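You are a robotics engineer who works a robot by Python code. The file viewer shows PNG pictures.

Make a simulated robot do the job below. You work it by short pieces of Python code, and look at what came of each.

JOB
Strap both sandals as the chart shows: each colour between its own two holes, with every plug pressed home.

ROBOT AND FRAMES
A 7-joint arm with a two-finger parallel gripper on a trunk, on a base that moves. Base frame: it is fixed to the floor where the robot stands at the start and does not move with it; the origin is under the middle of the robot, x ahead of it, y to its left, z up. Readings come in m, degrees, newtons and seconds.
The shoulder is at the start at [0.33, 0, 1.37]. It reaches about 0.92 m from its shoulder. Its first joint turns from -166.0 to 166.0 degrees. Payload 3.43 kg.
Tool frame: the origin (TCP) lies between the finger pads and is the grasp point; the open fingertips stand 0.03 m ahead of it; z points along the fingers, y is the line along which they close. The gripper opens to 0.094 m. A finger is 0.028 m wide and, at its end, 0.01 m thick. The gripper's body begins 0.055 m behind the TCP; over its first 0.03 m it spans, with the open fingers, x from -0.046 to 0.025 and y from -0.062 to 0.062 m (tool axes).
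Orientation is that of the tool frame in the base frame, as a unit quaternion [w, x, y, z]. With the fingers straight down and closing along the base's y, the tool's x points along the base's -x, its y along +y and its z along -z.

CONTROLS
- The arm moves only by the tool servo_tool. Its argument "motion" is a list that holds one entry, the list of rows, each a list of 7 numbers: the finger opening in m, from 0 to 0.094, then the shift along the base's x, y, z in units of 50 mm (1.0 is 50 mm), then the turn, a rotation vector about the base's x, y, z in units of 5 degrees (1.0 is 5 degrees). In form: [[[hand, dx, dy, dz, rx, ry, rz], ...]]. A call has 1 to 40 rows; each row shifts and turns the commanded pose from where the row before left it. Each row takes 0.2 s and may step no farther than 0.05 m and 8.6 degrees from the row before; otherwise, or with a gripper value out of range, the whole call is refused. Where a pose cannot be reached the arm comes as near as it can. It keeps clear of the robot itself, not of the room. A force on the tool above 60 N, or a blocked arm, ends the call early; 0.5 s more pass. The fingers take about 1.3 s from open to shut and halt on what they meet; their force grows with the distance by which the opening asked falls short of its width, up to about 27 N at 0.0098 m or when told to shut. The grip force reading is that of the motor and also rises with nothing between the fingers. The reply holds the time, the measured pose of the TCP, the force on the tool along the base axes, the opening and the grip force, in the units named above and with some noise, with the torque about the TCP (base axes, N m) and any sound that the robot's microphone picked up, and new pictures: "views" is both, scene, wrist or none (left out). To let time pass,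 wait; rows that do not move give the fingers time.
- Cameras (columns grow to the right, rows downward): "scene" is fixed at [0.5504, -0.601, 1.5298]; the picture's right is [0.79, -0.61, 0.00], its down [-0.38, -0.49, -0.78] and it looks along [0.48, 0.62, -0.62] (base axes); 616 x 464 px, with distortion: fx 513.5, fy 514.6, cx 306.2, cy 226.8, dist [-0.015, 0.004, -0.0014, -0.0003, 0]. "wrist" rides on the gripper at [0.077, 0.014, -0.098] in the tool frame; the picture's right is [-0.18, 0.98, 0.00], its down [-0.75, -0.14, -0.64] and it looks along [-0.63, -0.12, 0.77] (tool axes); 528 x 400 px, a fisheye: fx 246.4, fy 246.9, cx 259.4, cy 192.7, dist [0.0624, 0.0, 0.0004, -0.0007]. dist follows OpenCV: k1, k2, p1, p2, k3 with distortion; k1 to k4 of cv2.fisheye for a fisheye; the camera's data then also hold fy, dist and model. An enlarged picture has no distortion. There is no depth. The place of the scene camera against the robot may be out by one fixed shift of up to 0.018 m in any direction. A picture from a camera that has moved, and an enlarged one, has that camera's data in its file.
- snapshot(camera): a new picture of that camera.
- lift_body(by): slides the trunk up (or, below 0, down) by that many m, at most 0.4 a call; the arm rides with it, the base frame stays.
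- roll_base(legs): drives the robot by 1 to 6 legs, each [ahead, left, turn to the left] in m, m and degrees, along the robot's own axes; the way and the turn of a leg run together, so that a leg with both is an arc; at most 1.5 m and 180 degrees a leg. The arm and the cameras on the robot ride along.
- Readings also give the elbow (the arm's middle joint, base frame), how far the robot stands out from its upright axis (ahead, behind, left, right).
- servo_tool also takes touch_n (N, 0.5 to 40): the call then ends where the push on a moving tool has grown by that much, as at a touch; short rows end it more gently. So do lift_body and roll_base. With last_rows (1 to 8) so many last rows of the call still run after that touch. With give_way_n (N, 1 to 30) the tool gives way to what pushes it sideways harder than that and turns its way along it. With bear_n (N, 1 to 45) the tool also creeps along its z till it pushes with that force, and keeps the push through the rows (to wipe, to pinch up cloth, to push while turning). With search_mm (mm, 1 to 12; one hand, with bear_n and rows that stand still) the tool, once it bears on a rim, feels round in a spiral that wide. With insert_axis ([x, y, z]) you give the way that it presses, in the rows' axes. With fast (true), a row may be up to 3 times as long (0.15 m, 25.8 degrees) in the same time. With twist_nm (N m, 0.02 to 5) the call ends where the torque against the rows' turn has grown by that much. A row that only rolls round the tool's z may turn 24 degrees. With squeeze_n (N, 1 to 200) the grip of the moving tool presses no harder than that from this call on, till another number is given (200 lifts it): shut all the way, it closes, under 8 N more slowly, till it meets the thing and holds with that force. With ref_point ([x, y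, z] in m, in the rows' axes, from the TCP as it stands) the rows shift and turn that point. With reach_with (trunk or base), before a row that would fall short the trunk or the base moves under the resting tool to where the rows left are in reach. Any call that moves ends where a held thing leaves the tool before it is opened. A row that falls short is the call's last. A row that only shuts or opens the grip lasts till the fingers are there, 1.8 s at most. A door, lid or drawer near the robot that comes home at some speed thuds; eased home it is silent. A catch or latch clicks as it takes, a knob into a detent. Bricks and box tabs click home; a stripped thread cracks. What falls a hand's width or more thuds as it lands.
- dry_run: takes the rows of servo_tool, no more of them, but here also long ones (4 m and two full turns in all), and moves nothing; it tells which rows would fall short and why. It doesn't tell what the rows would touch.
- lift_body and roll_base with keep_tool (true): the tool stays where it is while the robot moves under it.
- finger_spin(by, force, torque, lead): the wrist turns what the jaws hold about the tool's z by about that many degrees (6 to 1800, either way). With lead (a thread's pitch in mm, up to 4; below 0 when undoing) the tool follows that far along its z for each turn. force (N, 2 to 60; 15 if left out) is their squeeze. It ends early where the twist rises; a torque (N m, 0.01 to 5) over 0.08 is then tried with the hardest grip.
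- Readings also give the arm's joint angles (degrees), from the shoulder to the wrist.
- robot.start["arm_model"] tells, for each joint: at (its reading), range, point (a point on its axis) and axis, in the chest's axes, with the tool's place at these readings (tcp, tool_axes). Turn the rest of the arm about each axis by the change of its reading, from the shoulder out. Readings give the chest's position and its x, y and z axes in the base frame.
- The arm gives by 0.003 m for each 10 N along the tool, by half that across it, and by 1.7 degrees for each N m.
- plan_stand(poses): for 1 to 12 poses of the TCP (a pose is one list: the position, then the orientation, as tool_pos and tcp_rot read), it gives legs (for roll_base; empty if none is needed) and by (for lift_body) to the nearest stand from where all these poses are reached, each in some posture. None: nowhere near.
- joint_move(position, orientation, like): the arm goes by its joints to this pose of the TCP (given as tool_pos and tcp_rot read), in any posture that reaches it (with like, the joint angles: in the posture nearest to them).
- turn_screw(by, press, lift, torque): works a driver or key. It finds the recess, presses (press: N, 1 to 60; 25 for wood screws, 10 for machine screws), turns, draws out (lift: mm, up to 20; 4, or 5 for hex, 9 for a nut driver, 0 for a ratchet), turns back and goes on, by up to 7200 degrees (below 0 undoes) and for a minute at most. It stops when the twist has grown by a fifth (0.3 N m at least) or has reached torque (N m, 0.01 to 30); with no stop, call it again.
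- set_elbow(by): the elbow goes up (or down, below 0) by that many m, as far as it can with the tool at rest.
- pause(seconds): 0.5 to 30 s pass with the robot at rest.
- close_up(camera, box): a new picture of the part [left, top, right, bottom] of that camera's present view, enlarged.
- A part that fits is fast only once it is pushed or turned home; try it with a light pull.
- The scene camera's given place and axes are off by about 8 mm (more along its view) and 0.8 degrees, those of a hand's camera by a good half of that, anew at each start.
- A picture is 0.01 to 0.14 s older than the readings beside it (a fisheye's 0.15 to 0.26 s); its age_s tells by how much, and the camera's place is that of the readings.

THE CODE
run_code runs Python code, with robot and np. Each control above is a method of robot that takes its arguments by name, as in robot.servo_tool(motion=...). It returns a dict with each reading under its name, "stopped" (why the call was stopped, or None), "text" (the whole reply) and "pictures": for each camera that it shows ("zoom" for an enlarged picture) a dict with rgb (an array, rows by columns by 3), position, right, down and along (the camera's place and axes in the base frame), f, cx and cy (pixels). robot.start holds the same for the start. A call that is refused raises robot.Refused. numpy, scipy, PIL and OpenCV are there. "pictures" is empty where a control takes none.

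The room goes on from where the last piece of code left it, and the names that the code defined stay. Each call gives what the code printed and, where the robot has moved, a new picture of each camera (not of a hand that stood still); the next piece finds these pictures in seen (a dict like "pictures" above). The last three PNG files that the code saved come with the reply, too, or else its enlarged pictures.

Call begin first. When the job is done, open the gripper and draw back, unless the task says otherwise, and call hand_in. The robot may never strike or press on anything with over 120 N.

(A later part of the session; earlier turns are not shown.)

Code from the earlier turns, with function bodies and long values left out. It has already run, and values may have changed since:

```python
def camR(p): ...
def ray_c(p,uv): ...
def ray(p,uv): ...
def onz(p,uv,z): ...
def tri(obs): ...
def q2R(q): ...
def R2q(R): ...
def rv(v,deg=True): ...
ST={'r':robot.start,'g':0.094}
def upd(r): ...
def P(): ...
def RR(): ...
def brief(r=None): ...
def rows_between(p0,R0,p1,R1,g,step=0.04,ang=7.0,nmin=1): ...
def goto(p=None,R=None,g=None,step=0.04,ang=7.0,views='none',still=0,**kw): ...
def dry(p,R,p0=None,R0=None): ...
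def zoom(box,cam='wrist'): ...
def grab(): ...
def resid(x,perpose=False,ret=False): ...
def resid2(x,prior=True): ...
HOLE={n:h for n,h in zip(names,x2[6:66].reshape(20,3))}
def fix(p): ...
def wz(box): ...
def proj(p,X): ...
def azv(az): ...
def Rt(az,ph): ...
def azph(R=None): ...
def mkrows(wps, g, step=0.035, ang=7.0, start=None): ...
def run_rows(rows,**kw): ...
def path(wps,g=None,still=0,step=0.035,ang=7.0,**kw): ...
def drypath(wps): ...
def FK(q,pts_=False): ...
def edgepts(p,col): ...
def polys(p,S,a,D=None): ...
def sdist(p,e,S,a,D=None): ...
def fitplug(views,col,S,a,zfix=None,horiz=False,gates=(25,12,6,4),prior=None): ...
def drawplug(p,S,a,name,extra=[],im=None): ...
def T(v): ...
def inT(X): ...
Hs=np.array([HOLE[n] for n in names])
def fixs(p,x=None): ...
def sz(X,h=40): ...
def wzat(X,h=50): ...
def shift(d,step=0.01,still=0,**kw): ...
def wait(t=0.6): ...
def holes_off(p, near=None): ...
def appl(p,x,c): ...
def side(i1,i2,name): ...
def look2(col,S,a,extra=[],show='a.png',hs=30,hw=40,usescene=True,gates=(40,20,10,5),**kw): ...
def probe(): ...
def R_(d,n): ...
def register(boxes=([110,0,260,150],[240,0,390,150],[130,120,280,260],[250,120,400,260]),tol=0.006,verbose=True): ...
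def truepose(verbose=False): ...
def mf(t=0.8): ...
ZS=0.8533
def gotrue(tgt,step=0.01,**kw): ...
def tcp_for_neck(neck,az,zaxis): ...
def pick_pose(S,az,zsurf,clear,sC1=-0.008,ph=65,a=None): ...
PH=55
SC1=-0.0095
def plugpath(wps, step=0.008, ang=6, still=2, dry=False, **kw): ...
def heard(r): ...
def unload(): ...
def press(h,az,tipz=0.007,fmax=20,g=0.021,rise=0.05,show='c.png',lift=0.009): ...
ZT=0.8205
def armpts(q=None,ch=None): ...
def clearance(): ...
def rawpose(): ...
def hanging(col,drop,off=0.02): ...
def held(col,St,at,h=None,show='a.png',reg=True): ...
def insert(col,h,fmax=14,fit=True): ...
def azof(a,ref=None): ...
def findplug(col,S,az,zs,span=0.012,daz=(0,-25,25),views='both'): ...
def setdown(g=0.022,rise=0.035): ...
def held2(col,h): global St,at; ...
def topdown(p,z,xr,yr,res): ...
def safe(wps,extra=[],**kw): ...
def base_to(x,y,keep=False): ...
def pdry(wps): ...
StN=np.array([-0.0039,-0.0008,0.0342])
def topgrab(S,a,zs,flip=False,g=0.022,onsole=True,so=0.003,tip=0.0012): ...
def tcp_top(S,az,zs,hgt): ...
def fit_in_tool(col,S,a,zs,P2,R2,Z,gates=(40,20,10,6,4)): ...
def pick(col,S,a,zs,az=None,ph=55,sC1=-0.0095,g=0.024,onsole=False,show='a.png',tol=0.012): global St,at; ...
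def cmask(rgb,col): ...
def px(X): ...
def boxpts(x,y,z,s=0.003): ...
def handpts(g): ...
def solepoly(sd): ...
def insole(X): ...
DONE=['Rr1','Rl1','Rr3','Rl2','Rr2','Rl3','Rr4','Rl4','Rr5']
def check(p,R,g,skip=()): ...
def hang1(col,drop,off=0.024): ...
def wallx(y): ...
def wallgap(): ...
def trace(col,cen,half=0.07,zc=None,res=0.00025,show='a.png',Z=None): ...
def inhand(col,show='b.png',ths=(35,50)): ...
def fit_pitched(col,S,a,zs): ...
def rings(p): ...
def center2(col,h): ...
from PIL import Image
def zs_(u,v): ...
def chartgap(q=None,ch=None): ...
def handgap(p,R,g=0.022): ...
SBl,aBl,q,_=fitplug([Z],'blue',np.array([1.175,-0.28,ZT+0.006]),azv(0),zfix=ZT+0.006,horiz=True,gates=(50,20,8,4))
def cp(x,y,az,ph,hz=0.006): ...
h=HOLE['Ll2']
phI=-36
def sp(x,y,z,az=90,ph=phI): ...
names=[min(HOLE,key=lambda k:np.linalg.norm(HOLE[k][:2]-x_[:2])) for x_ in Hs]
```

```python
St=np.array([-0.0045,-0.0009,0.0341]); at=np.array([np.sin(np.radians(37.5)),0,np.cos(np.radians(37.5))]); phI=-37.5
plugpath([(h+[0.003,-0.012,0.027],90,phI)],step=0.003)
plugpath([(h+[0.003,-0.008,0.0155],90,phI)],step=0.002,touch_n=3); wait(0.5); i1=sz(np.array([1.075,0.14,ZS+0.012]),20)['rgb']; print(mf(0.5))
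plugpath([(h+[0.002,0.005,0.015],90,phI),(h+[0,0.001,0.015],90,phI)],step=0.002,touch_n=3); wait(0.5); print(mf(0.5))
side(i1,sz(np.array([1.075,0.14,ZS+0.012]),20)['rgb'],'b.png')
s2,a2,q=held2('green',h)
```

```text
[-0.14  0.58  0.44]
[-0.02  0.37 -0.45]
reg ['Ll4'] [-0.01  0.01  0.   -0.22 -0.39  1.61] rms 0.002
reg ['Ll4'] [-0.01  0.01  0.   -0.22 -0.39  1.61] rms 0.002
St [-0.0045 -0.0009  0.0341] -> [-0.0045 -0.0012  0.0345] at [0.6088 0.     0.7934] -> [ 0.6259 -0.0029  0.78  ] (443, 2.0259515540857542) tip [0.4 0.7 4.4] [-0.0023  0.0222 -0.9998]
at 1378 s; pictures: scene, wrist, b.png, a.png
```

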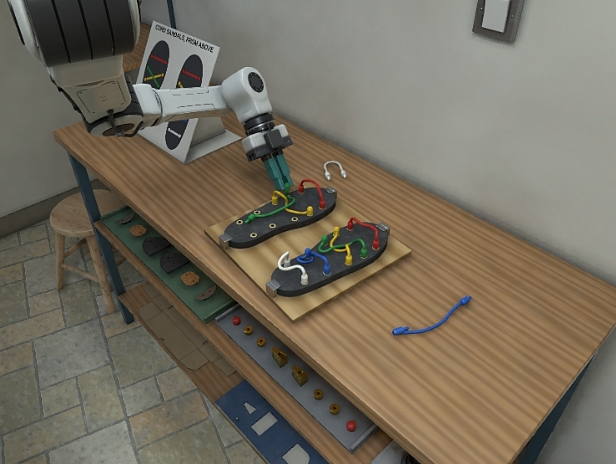

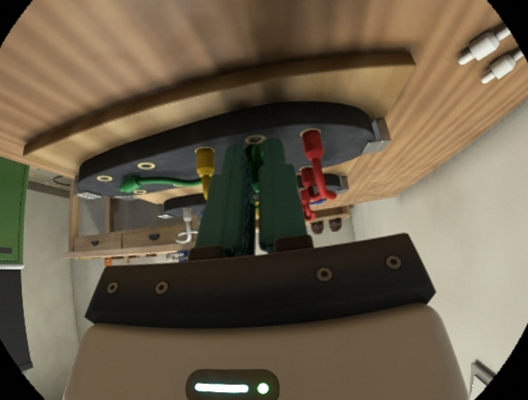

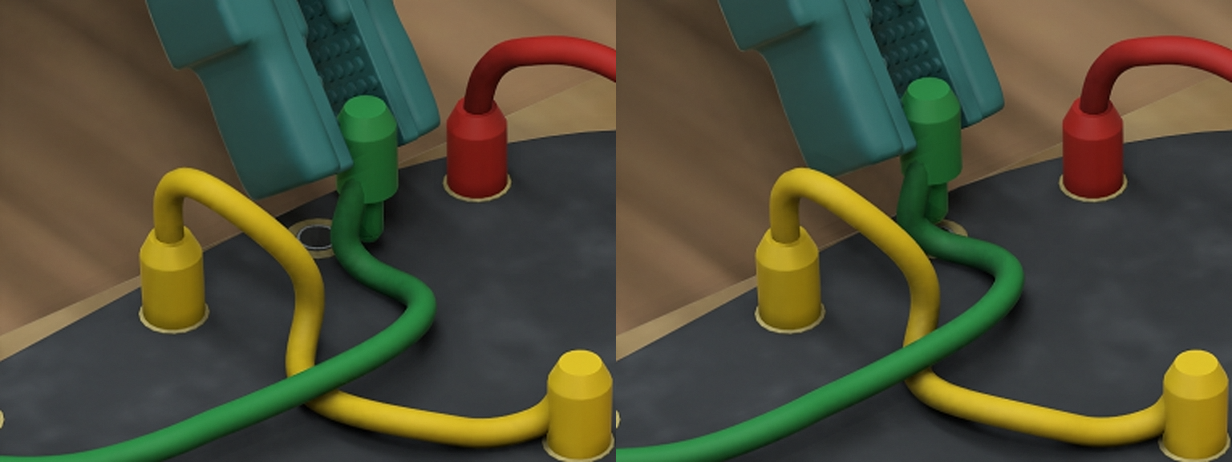

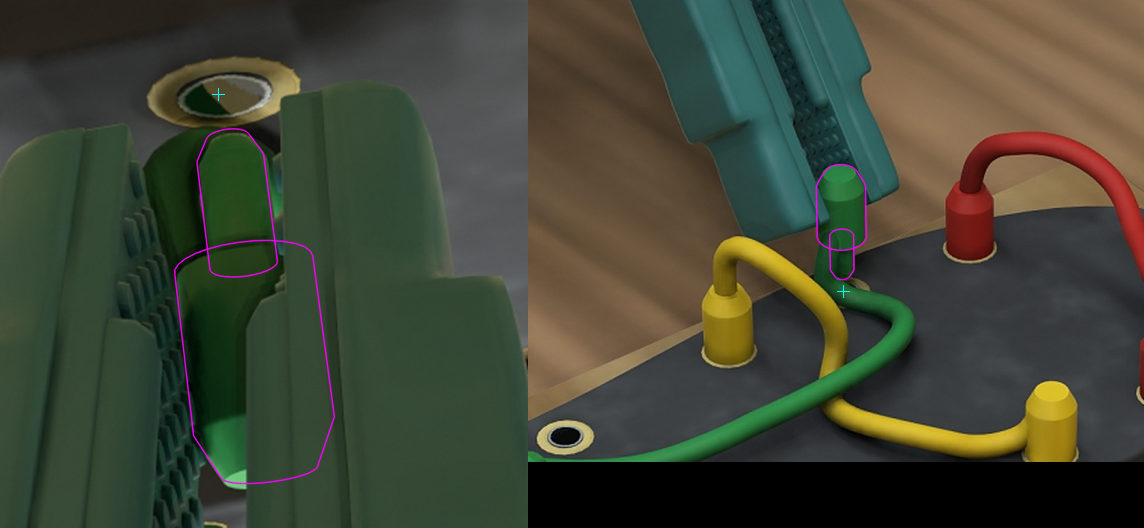

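```python
P2,R2,Z=truepose(); print(ST['nreg'])
shift([-0.0002,-0.0004,-0.003],0.001); wait(0.5)
log=[]
for i in range(6):
    r=shift([0,0,-0.002],0.001); F=mf(0.5); log.append((F.round(1),round((T(St)[2]-ZS)*1000,1),heard(r)))
    if F[2]>5: break
print(log)
side(wzat(h+[0,0,0.008],35)['rgb'],sz(np.array([1.075,0.14,ZS+0.012]),20)['rgb'],'b.png')
```

```text
2
[(array([0.2, 0.2, 0.9]), np.float64(10.4), []), (array([2.2, 1.5, 2.3]), np.float64(9.6), []), (array([1.3, 1.3, 3.8]), np.float64(8.8), []), (array([1.5, 0.8, 4.3]), np.float64(6.9), []), (array([1.5, 0.7, 7.4]), np.float64(5.3), [])]
at 1386 s; pictures: scene, wrist, b.png
```

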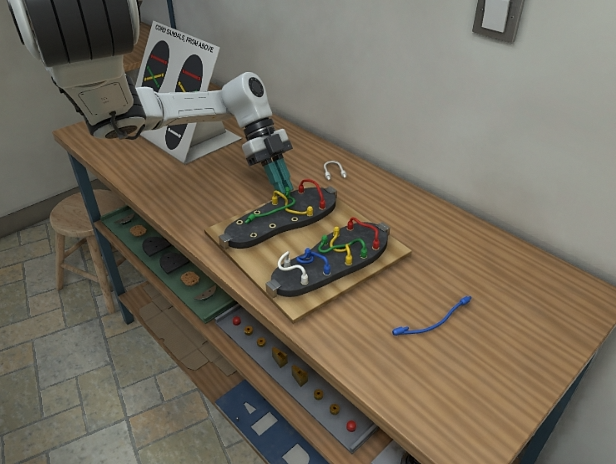

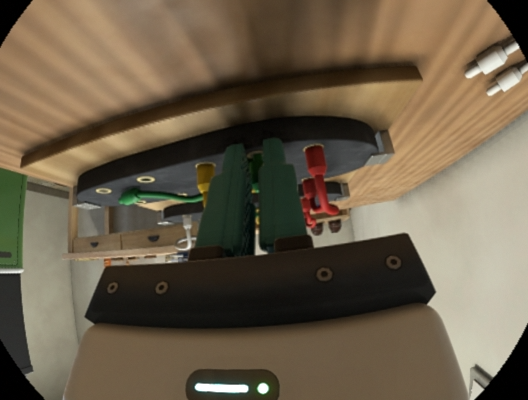

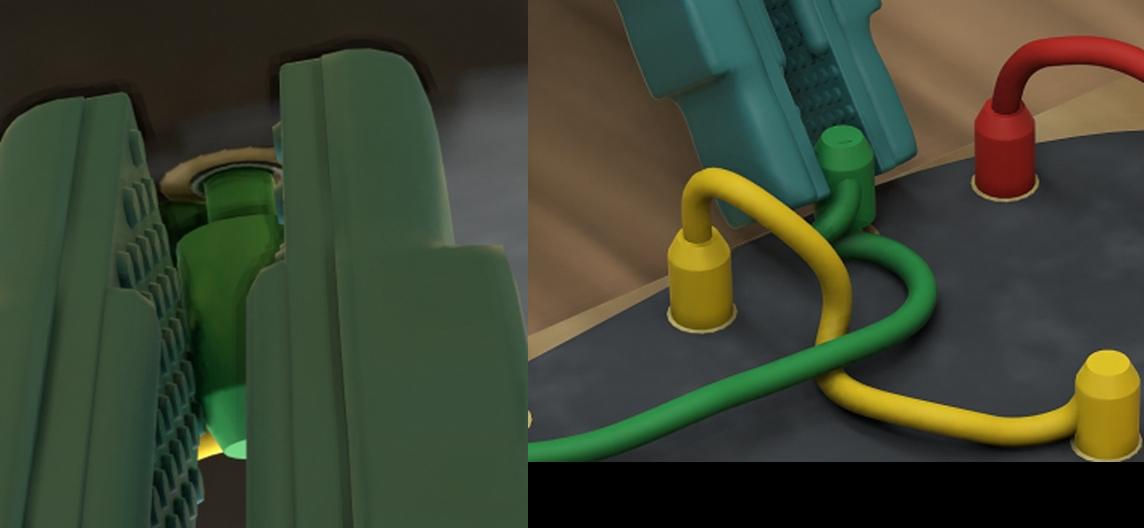

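```python
unload(); ST['g']=0.021; run_rows(R_([0,0,0],3)); shift([0,0,0.012],0.004)
path([(h+[0,0,0.03+0.035],90,0)],ang=5,step=0.01,still=2); wait(0.5); print(chartgap())
side(wzat(h+[0,0,0.006],25)['rgb'],sz(np.array([1.08,0.145,ZS+0.01]),14)['rgb'],'b.png')
```

```text
[0.653 0.418 0.328 0.316 0.336 0.33 ]
at 1392 s; pictures: scene, wrist, b.png
```

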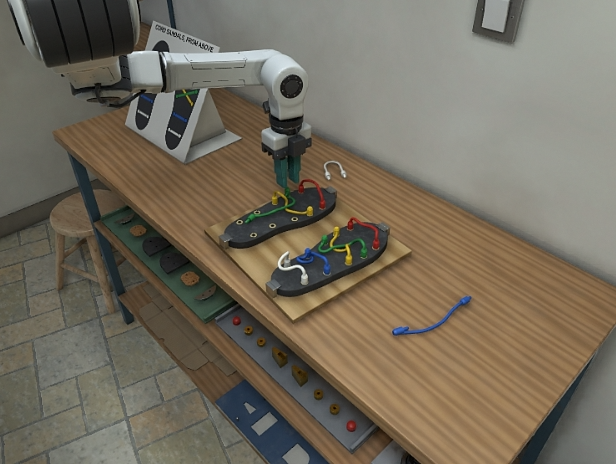

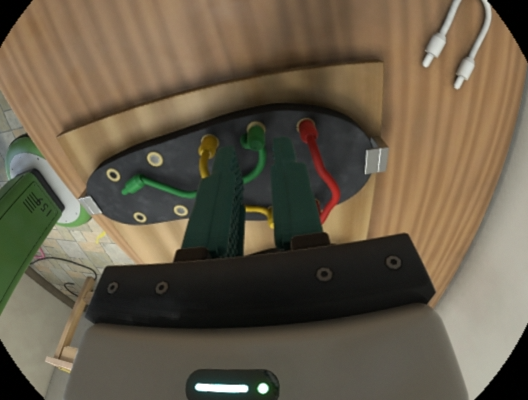

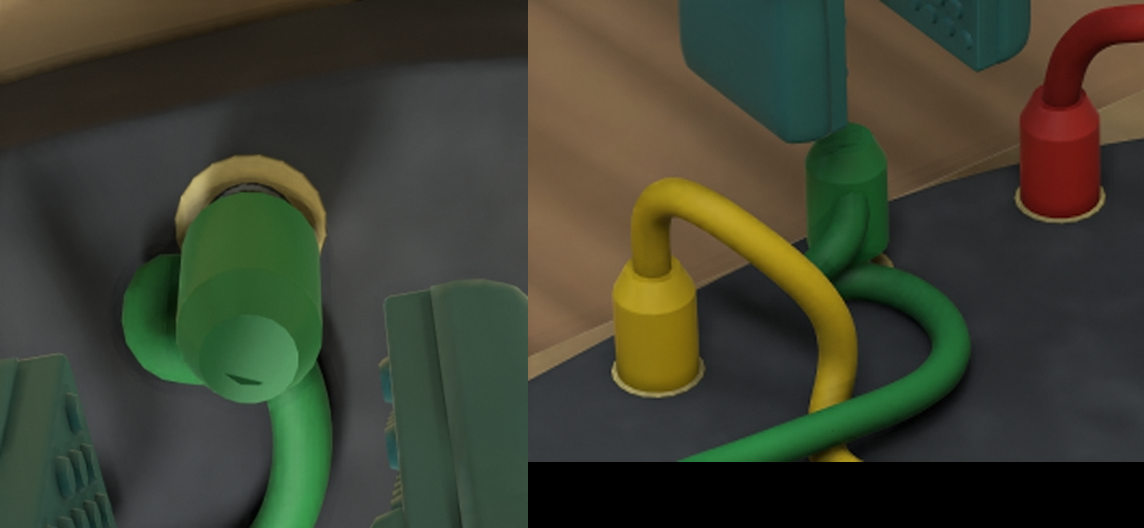

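```python
safe([(np.array([1.08,0.135,ZS+0.09]),120,0),(np.array([1.095,0.15,ZS+0.085]),200,0)],g=0.05,step=0.015,still=2); wait(0.5); print(chartgap())
x,c=register(verbose=True); Z=appl(wzat(h+[-0.005,-0.015,0.004],48),x,c)
Image.fromarray(Z['rgb']).save('b.png')
_=trace('green',[1.07,0.13],half=0.04,zc=ZS+0.003,Z=Z,res=0.00015)
```

```text
9 every row is in reach
[0.658 0.425 0.342 0.33  0.336 0.33 ]
reg ['Lr3'] [-0.01  0.01 -0.   -0.79 -0.82  0.07] rms 0.001
at 1397 s; pictures: scene, wrist, b.png, a.png
```

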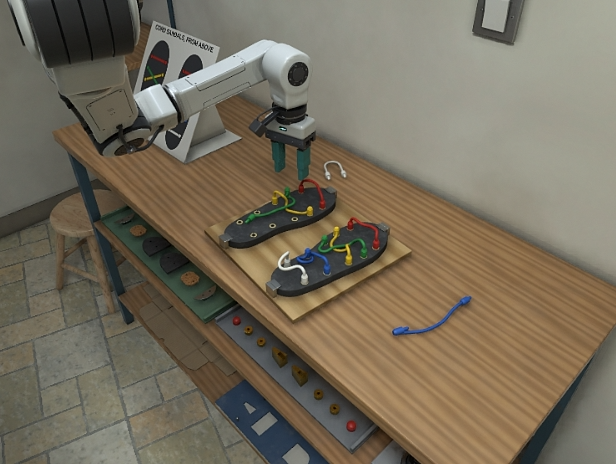

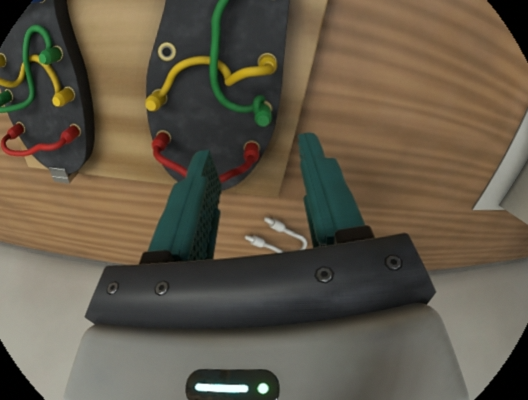

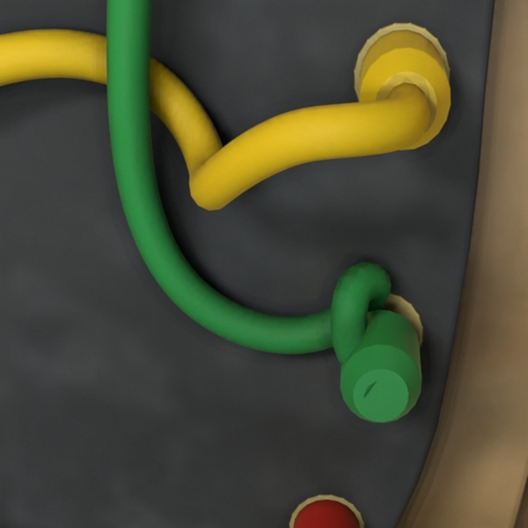

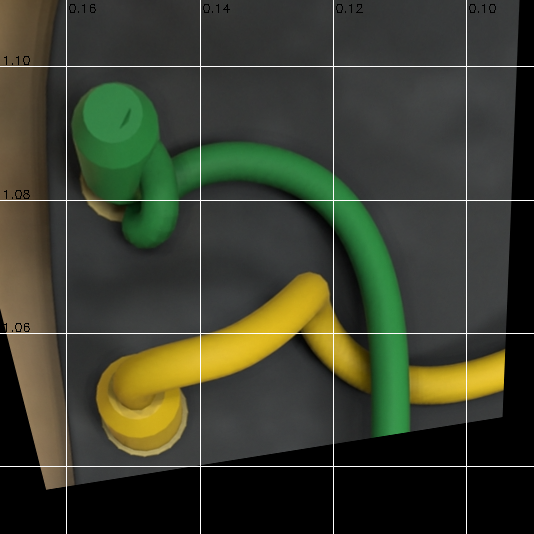

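```python
check(h+[0,0,0.03+0.012],Rt(222,0),0.021)
safe([(h+[0,0,0.03+0.03],222,0)],g=0.021,step=0.012,still=1)
press(h,222,tipz=0.012,fmax=16.5,rise=0.06,lift=0.001); brief()
```

```text
fingers: sole 12 plug 6 Ll1 | body: sole 97 plug 79 Ll1 | box: sole 112 plug 94 Ll1 | wrist: sole 152 plug 134 Ll1 | cam: sole 125 plug 119 Ll3
2 every row is in reach
!! heard: snap
press w 0.0108 (F,travel) [(2.7, 0.0), (7.4, 0.3), (11.5, 1.0), (14.3, 1.3), (11.2, 4.7), (14.4, 5.7), (20.2, 5.7)] ['heard: snap'] tips at 6.8
t 1416.6 pos [1.0851, 0.1507, 0.9487] q [-0.001, -0.358, 0.934, 0.002] F [0.6, -0.2, -0.4] w 0.021 gf 0.0 J [-81.6, 40.1, 74.7, 97.2, -40.1, -105.5, -42.8] stop None
at 1417 s; pictures: scene, wrist, c.png
```

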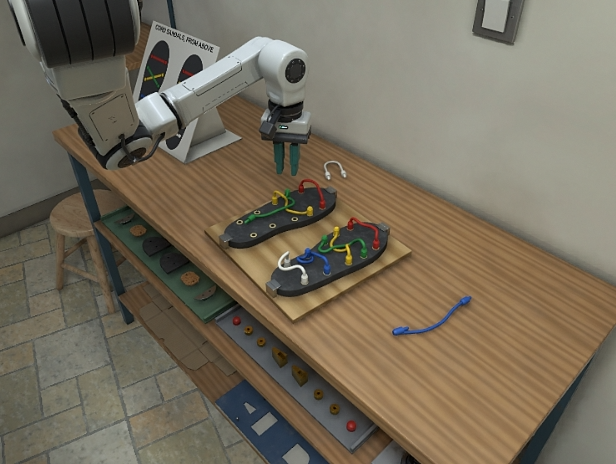

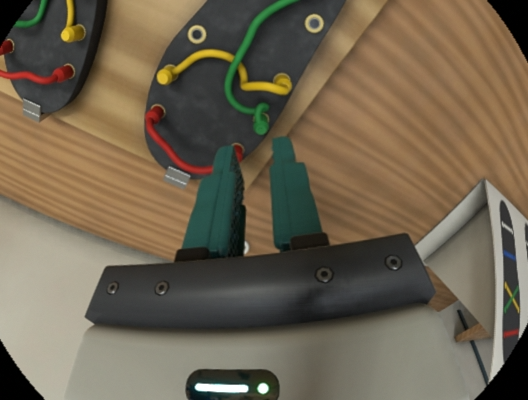

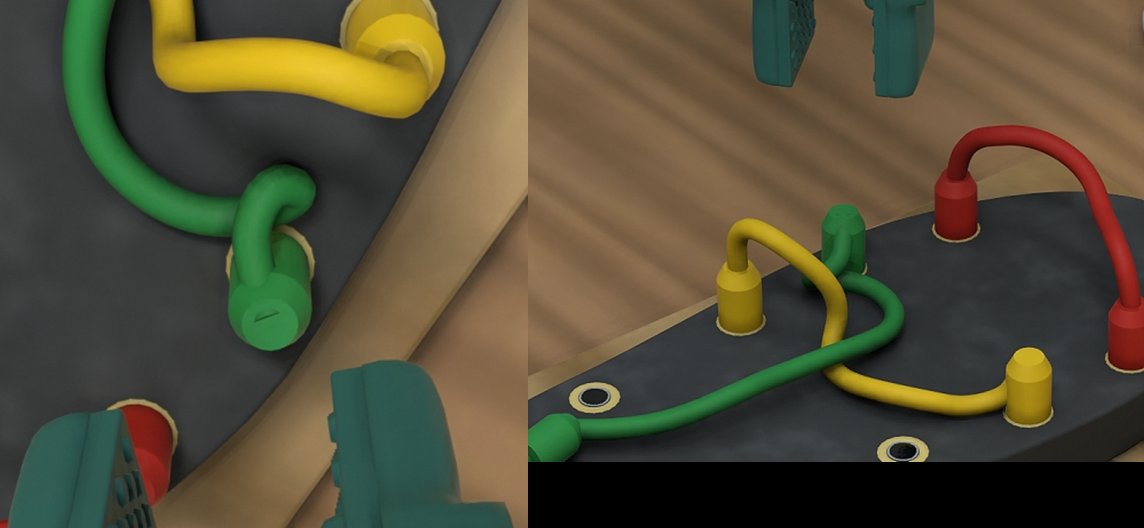

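```python
DONE.append('Ll2')
safe([(np.array([1.03,0.12,0.97]),200,0)],g=0.03,still=1)
base_to(0.38,0.07,keep=True); r=upd(robot.set_elbow(by=0.08)); print(chartgap())
safe([(np.array([0.975,0.122,0.93]),190,0)],g=0.035,still=2); wait(0.5)
SB,aB=findplug('green',[0.963,0.122,ZS],195,ZS)
x,c=register(verbose=False); _=trace('green',[0.99,0.12],half=0.06,zc=ZS+0.003,Z=appl(wzat(np.array([0.985,0.12,ZS]),70),x,c),res=0.0002,show='b.png')
```

```text
2 every row is in reach
base [0.3739, 0.0651, 0.7] None
t 1420.9 pos [1.0298, 0.1232, 0.9694] q [-0.001, -0.174, 0.985, -0.002] F [0.3, 0.5, -0.9] w 0.03 gf 0.1 J [-83.1, 44.8, 95.3, 118.9, -47.4, -106.5, -51.1] stop None
[0.571 0.338 0.286 0.286 0.378 0.359]
1 every row is in reach
plug [0.9662 0.1253 0.8593] 195.8 (632, 0.9536870886937336)
at 1424 s; pictures: scene, wrist, a.png, b.png
```

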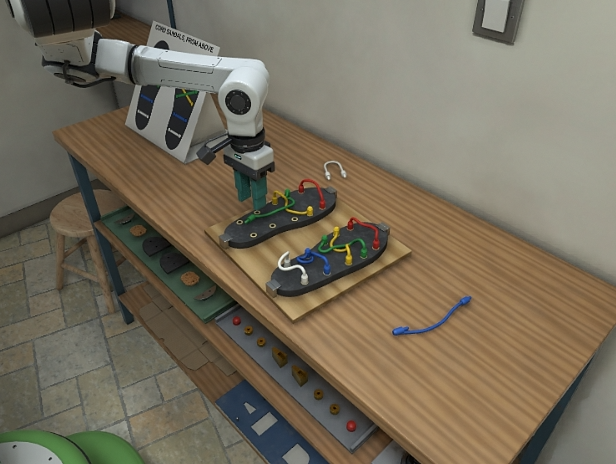

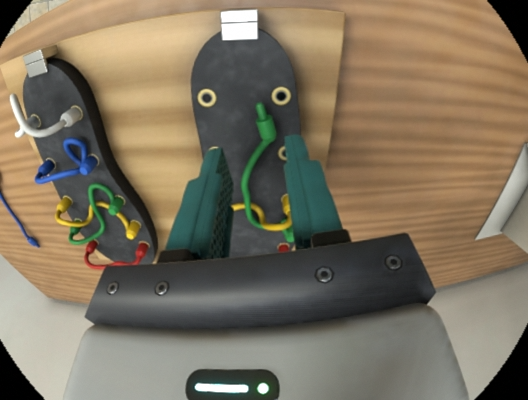

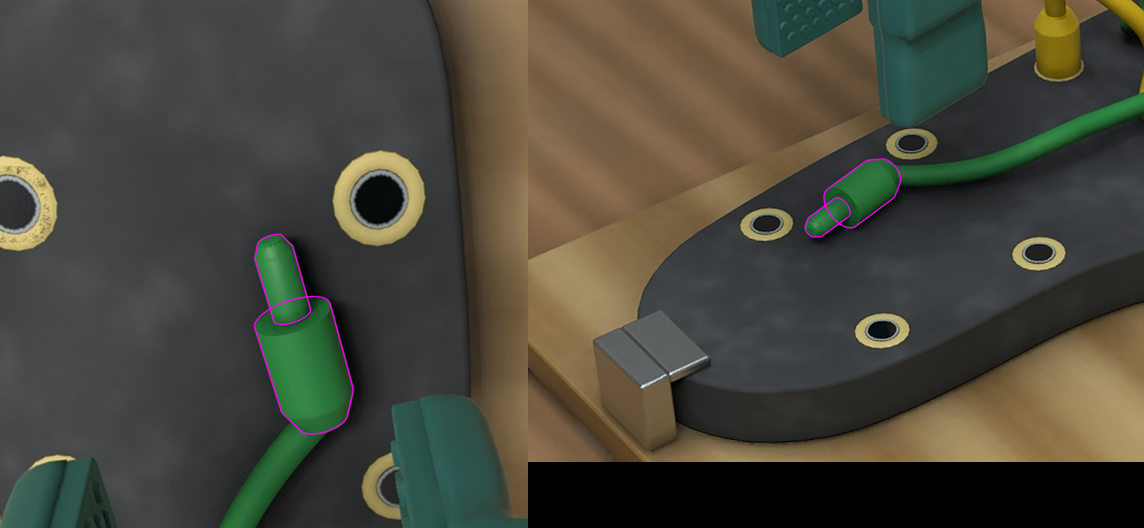

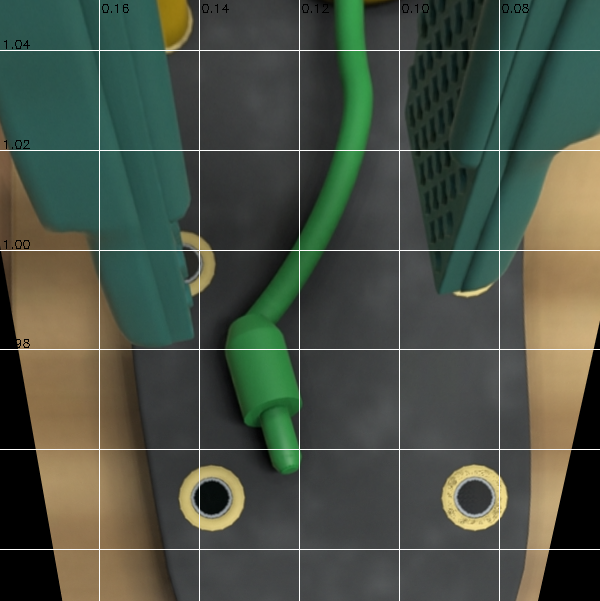

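```python
topgrab(SB,aB,ZS,g=0.022)
neck=SB-aB*0.018; out=[]
for azk in (196,185,175,165,158):
    Sk=neck+np.array([-0.002,-0.002,0])*(196-azk)/38+azv(azk)*0.018; out.append((tcp_top(Sk,azk,ZS,0.003)+(P()-tcp_top(SB,azof(aB),ZS,0))*[1,1,0],azk,0))
path(out,step=0.004,ang=5,still=1); setdown(g=0.022,rise=0.04)
SB,aB=findplug('green',Sk,158,ZS)
```

```text
top grip 0.0107
STOPPED stopped in row 6: the force on the tool changed by as much as was asked; the commanded pose now lies on the row's line, as far along as the tool got
plug [0.9649 0.1359 0.8592] 158.3 (714, 1.0045034673468538)
at 1438 s; pictures: scene, wrist, a.png
```

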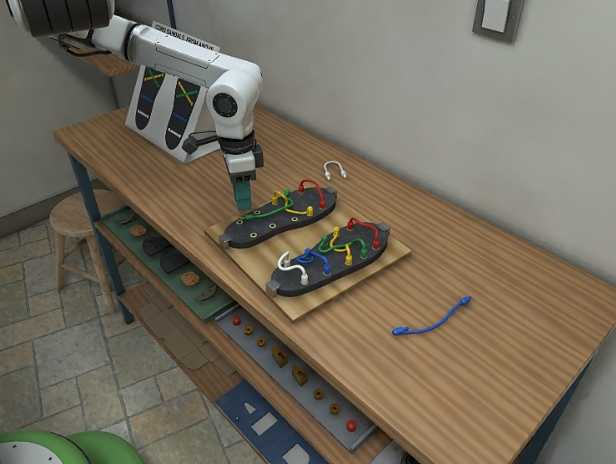

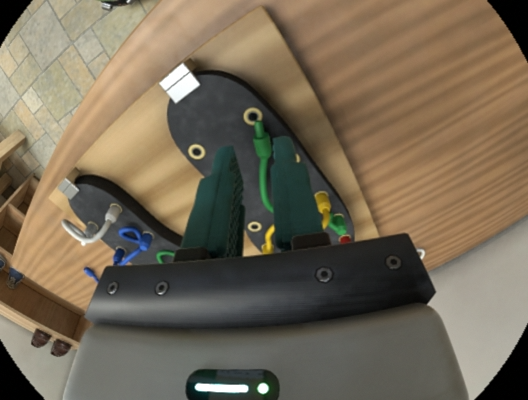

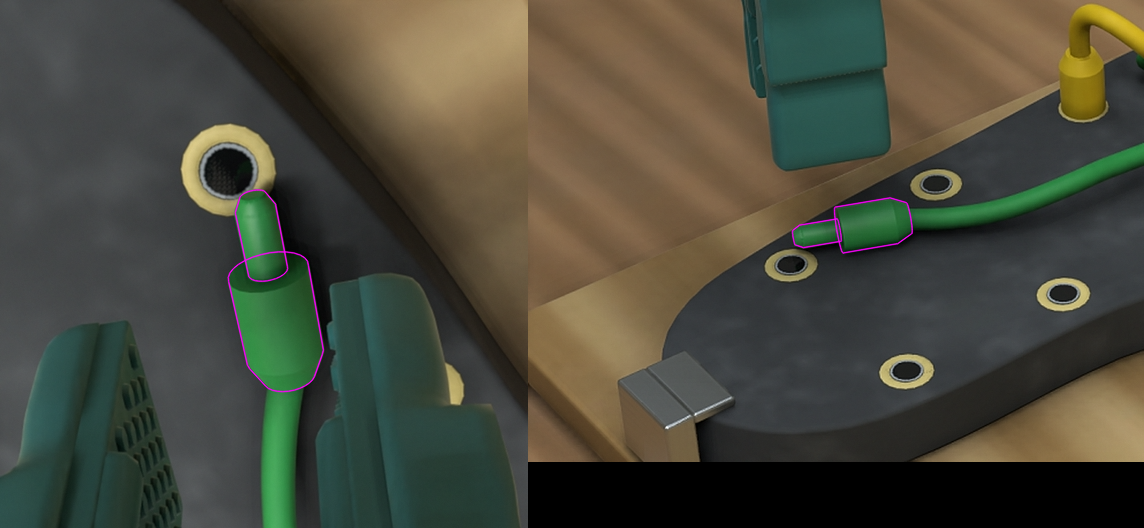

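```python
az=158; h=HOLE['Lr3']
pB=pick_pose(SB,az,ZS,0.0,SC1,PH,aB); check(pB,Rt(az,PH),0.024)
for azi in (266,250,235): check(h+[0,0,0.004]-Rt(azi,-36)@StN,Rt(azi,-36),0.011)
safe([(pB+[0,0,.06],az,20),(pB+[0,0,.045],az,PH)],[(pB,az,PH),(pB+[0,0,.05],az,PH),(h+[-0.03,0,0.06]-Rt(220,0)@StN,220,0),(h+[0,0,0.022]-Rt(262,-35)@StN,262,-35),(h-Rt(262,-35)@StN,262,-35)],g=0.024,still=1); print(chartgap())
pick('green',SB,aB,ZS,az=az); print(chartgap())
plugpath([(T(St)+[0.003,0,0.03],az,PH)]); wait(0.5); inhand('green')
```

```text
fingers: sole 0 plug 22 Ll3 | body: sole 39 plug 22 Ll3 | box: sole 31 plug 22 Lr2 | wrist: sole 59 plug 41 Lr2 | cam: sole 138 plug 120 Ll3
fingers: sole -1 plug 14 Lr2 | body: sole 59 plug 41 Rl2 | box: sole 999 plug 90 Lr2 | wrist: sole 95 plug 77 Rl4 | cam: sole 42 plug 31 Rr3
fingers: sole -1 plug 15 Lr2 | body: sole 59 plug 41 Rl2 | box: sole 999 plug 93 Rl2 | wrist: sole 95 plug 77 Rl4 | cam: sole 42 plug 31 Rr4
fingers: sole -3 plug 15 Lr2 | body: sole 59 plug 41 Rl3 | box: sole 999 plug 92 Rl3 | wrist: sole 95 plug 77 Rl4 | cam: sole 42 plug 25 Rl5
18 every row is in reach
[0.555 0.297 0.263 0.263 0.397 0.352]
hover fit [0.9636 0.1364 0.8581] moved [-1.3  0.4 -1.1] 158.8 (412, 0.7180158077356386)
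STOPPED stopped in row 9: the force on the tool changed by as much as was asked; the commanded pose now lies on the row's line, as far along as the tool got
touch True C1 height -1.8 s(C1) -9.4 lateral 1.2 yaw 0.6 (509, 0.8047463930473577)
grip 0.0108 [-0.0038 -0.0008  0.0343] [0.5773 0.     0.8165]
[0.555 0.3   0.268 0.268 0.397 0.348]
in hand [-0.0042 -0.001   0.0342] 38.6 (396, 0.6170416185564244)
in hand [-0.0042 -0.001   0.0342] 38.6 (396, 0.6170412966092885)
at 1452 s; pictures: scene, wrist, a.png, b.png
```

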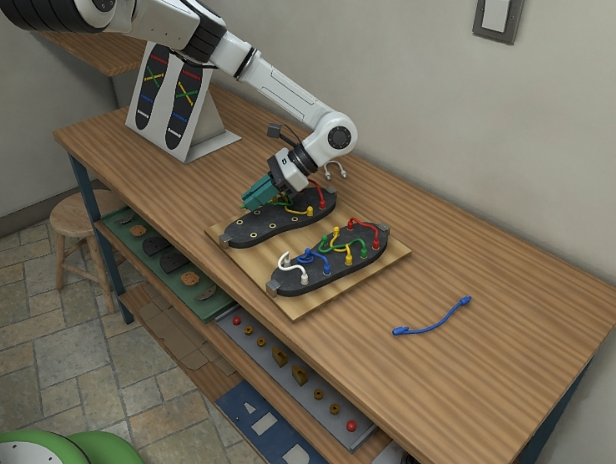

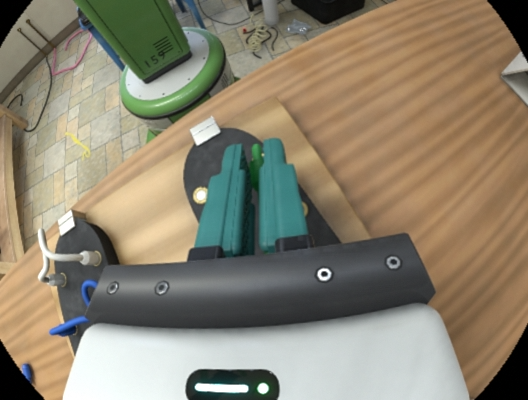

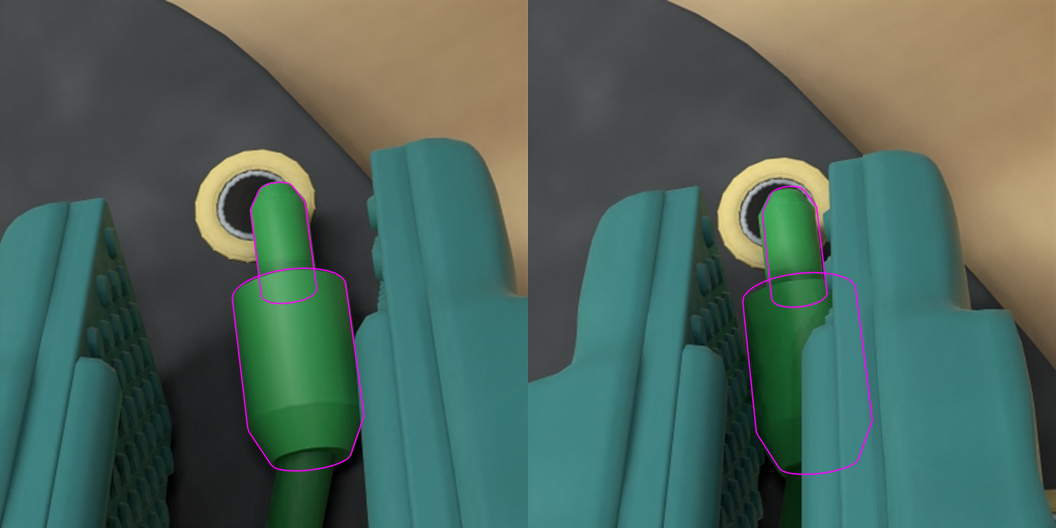

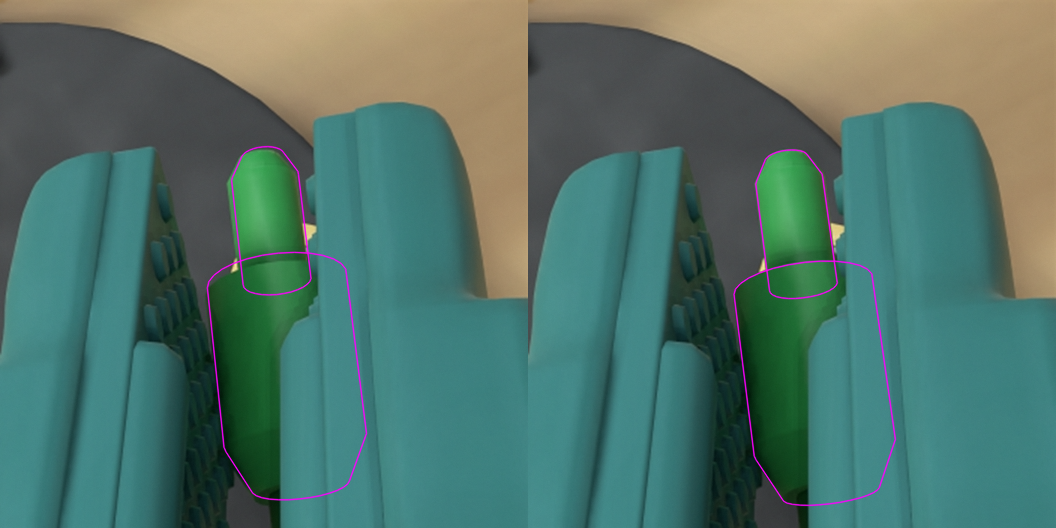

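```python
St=np.array([-0.004,-0.001,0.0342]); at=np.array([np.sin(np.radians(37)),0,np.cos(np.radians(37))]); phI=-37
w=[sp(0.985,0.12,0.06,175,25),sp(1.015,0.09,0.07,215,-20),sp(1.045,0.072,0.06,255,-37),(h+[0,0,0.04],264,-37),(h+[0,0,0.024],264,-37)]
pdry(w); plugpath(w,step=0.006); wait(0.5); brief(); print(chartgap())
P2,R2,Z=truepose(True); side(drawplug(Z,P2+R2@St,R2@at,None,[h]),sz(h+[0,0.03,0],36)['rgb'],'a.png')
```

```text
14 every row is in reach
t 1459.4 pos [1.045, 0.053, 0.9025] q [0.239, -0.631, 0.707, 0.212] F [-0.6, -0.8, 0.2] w 0.0108 gf 27.1 J [-39.7, 58.2, 111.0, 102.9, -37.9, -113.5, -153.8] stop None
[0.556 0.311 0.311 0.353 0.513 0.424]
reg ['Ll4', 'Ll5', 'Lr3', 'Lr4', 'Lr5'] [-0.09  0.06 -0.06 -0.28  0.08  0.5 ] rms 0.026
at 1459 s; pictures: scene, wrist, a.png
```

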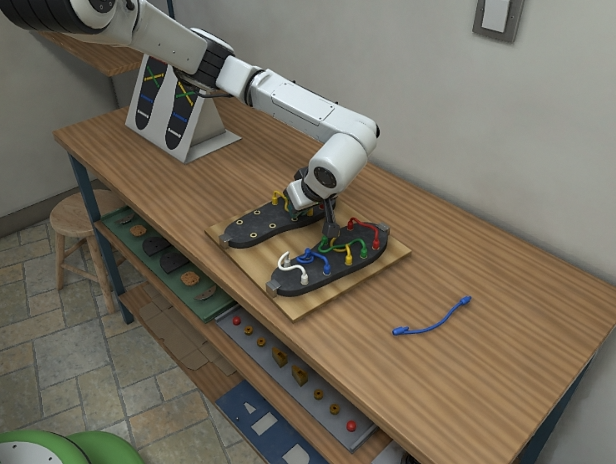

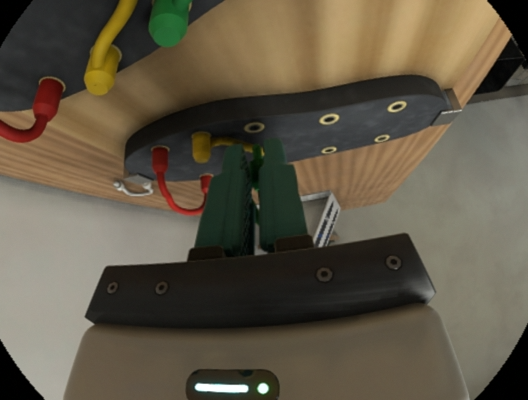

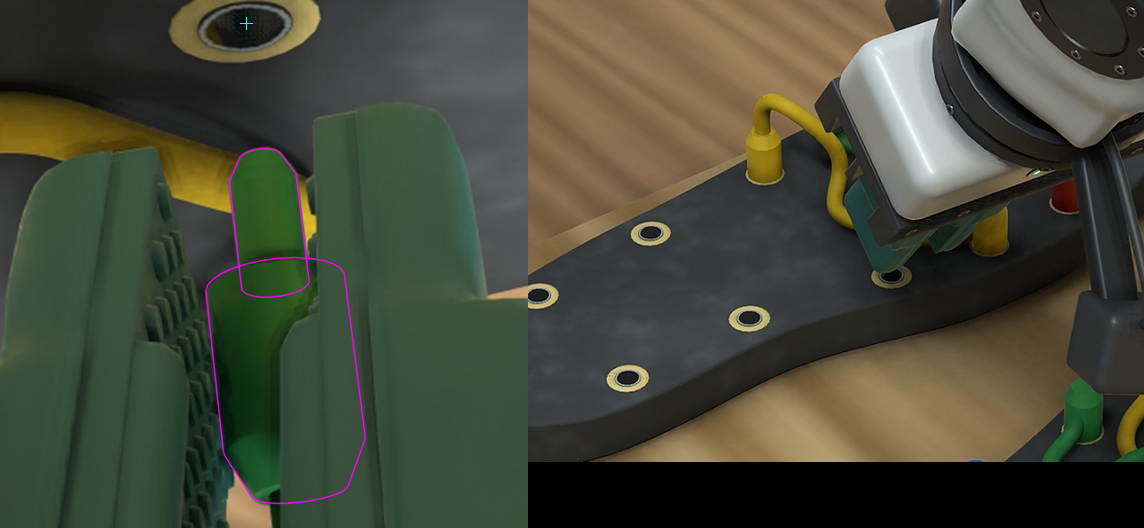

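```python
hd=insert('green',h,fit=False,fmax=6.5); brief()
```

```text
tip [-0.  -1.  13.4] rings 5
tip [1.2 0.8 3. ] rings 4
tip [ 0.1 -0.9  2.7] rings 4
tip [-0.5 -0.5  2.4] rings 4
insert (F,depth) [(0.0, 0.7), (2.0, 2.2), (2.6, 3.3), (3.6, 5.6), (7.7, 7.2)] [] F [ 2.25 -0.13  7.7 ]
t 1469.6 pos [1.0444, 0.0536, 0.8828] q [0.242, -0.63, 0.707, 0.213] F [1.9, -0.4, 7.2] w 0.0108 gf 26.7 J [-39.6, 56.7, 112.2, 100.3, -35.8, -111.6, -153.2] stop None
at 1470 s; pictures: scene, wrist, a.png, b.png
```

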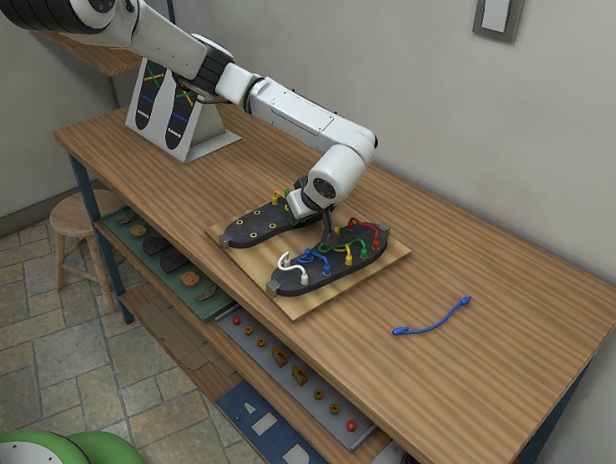

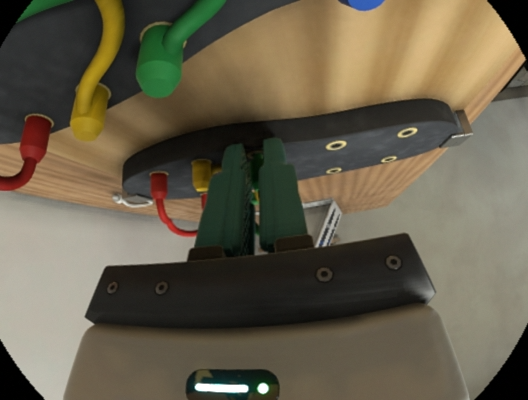

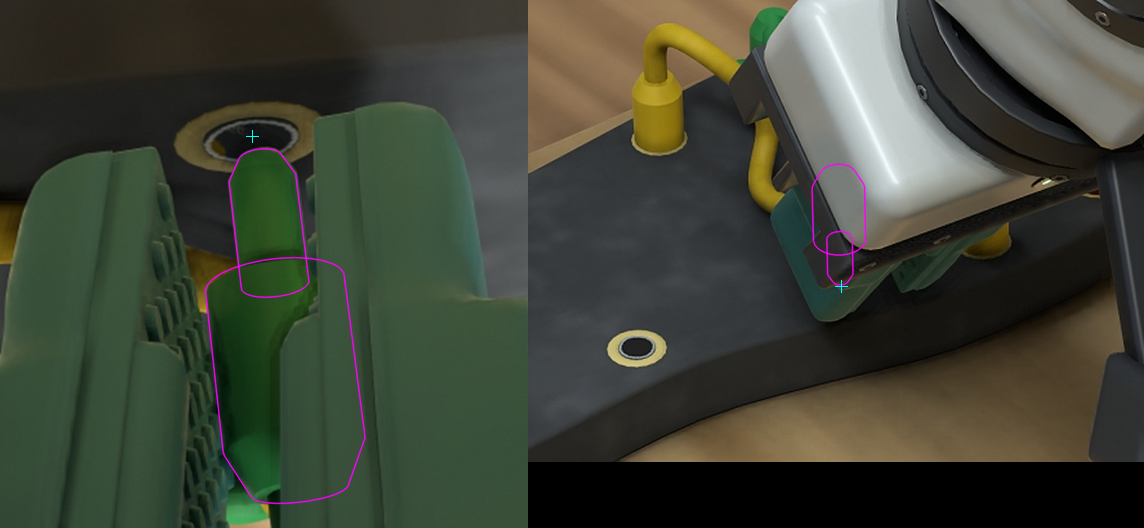

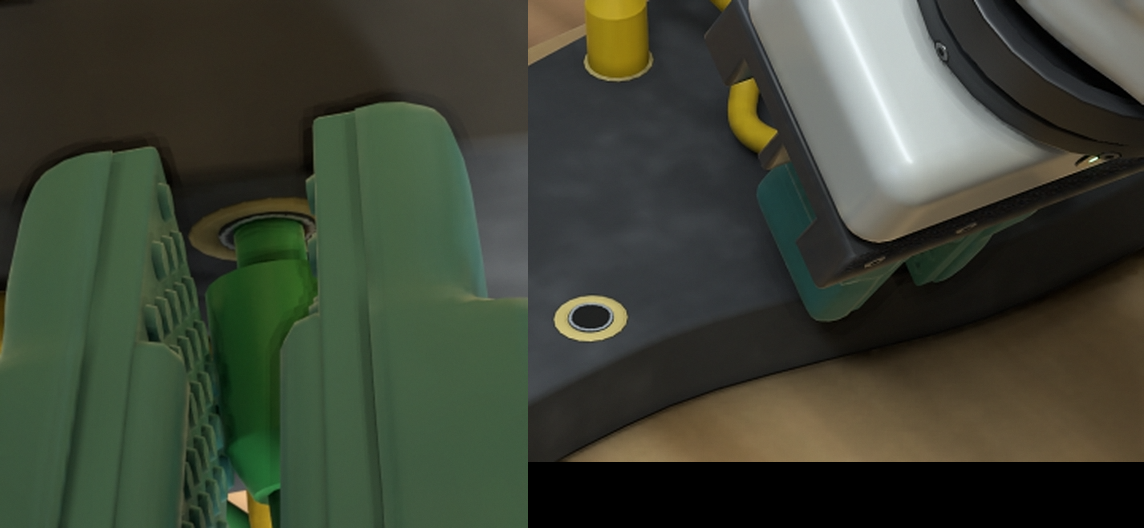

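```python
press(h,262,tipz=0.011,fmax=16.5,rise=0.07); brief()
```

```text
!! heard: snap
press w 0.0107 (F,travel) [(6.6, -0.0), (9.8, 0.8), (9.3, 3.3), (9.5, 4.9), (14.3, 5.2), (20.0, 5.6)] ['heard: snap'] tips at 6.2
t 1490.2 pos [1.0492, 0.0766, 0.9624] q [0.001, -0.655, 0.756, 0.0] F [-0.3, -0.1, 0.8] w 0.021 gf 0.1 J [-66.2, 63.2, 104.8, 114.1, -59.6, -88.6, -133.1] stop None
at 1490 s; pictures: scene, wrist, c.png
```

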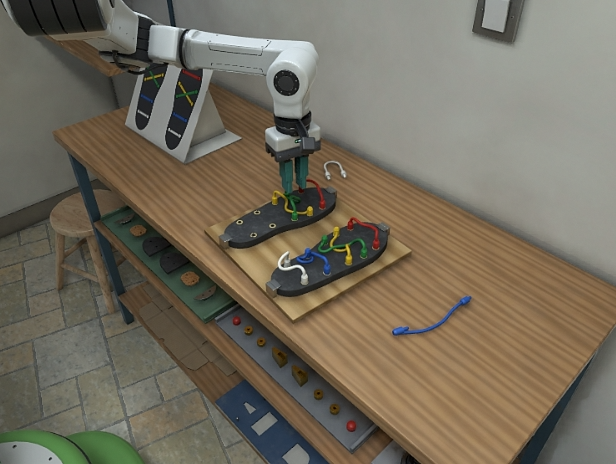

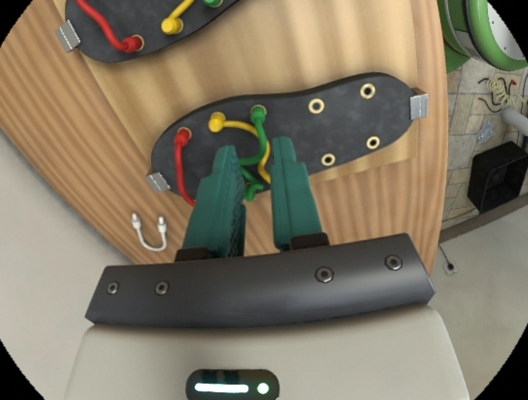

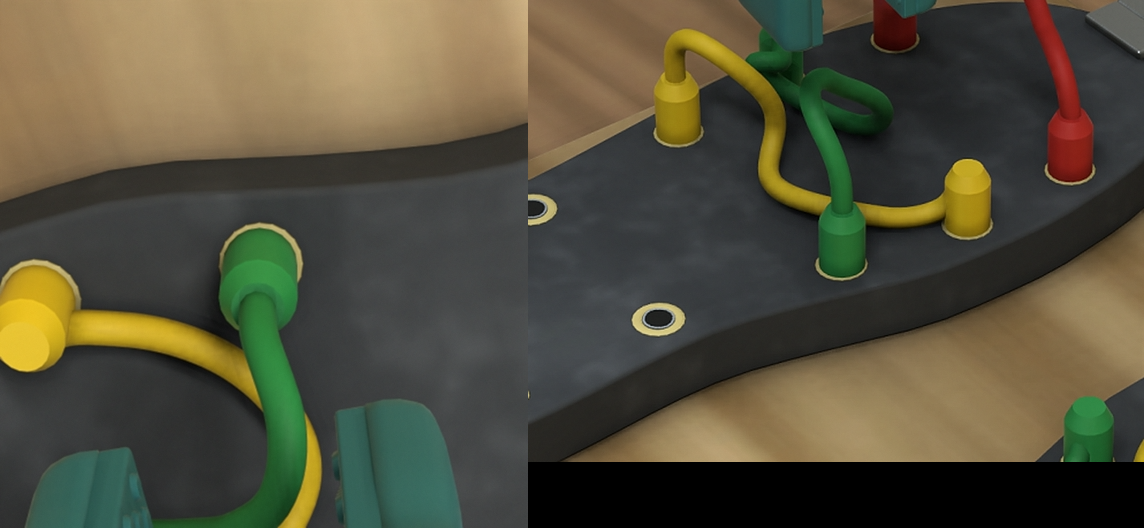

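```python
DONE.append('Lr3')
safe([(P()+[0,0,0.04],262,0),(np.array([1.05,0.0,1.02]),150,0)],still=1)
base_to(0.35,-0.06,keep=True)
azp=1; pB=pick_pose(SBl,azp,ZT,0.0,SC1,PH,aBl)
safe([(np.array([1.09,-0.2,1.0]),40,10),(pB+[0,0,.08],10,45),(pB+[0,0,.045],azp,PH)],[(pB,azp,PH)],g=0.024,still=1); brief(); print(chartgap())
pick('blue',SBl,aBl,ZT,az=azp)
plugpath([(T(St)+[0,0,0.03],azp,PH)]); wait(0.5); inhand('blue')
```

```text
9 every row is in reach
base [0.3474, -0.0564, 0.4] None
t 1497.5 pos [1.0492, 0.0006, 1.0177] q [0.002, 0.256, 0.967, 0.0] F [0.5, -0.8, 0.0] w 0.021 gf 0.0 J [-64.5, 84.0, 109.5, 112.4, -76.5, -74.4, -20.6] stop None
14 every row is in reach
t 1503.2 pos [1.1491, -0.2828, 0.8935] q [-0.004, 0.886, 0.006, 0.463] F [-0.3, 0.2, 0.1] w 0.0237 gf 0.0 J [-1.6, 77.0, 130.7, 94.5, -15.9, -79.5, 50.7] stop None
[0.694 0.598 0.598 0.657 0.762 0.761]
hover fit [ 1.1762 -0.2842  0.8253] moved [ 1.6  0.1 -1.2] 1.0 (477, 2.5922969856307385)
Traceback (most recent call last):
  File "code160", line 6, in <module>
    pick('blue',SBl,aBl,ZT,az=azp)
    ~~~~^^^^^^^^^^^^^^^^^^^^^^^^^^
  File "code81", line 12, in pick
    Image.fromarray(i1).save(show); raise RuntimeError('bad fit')
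                                    ^^^^^^^^^^^^^^^^^^^^^^^^^^^^^
RuntimeError: bad fit
at 1505 s; pictures: scene, wrist, a.png
```

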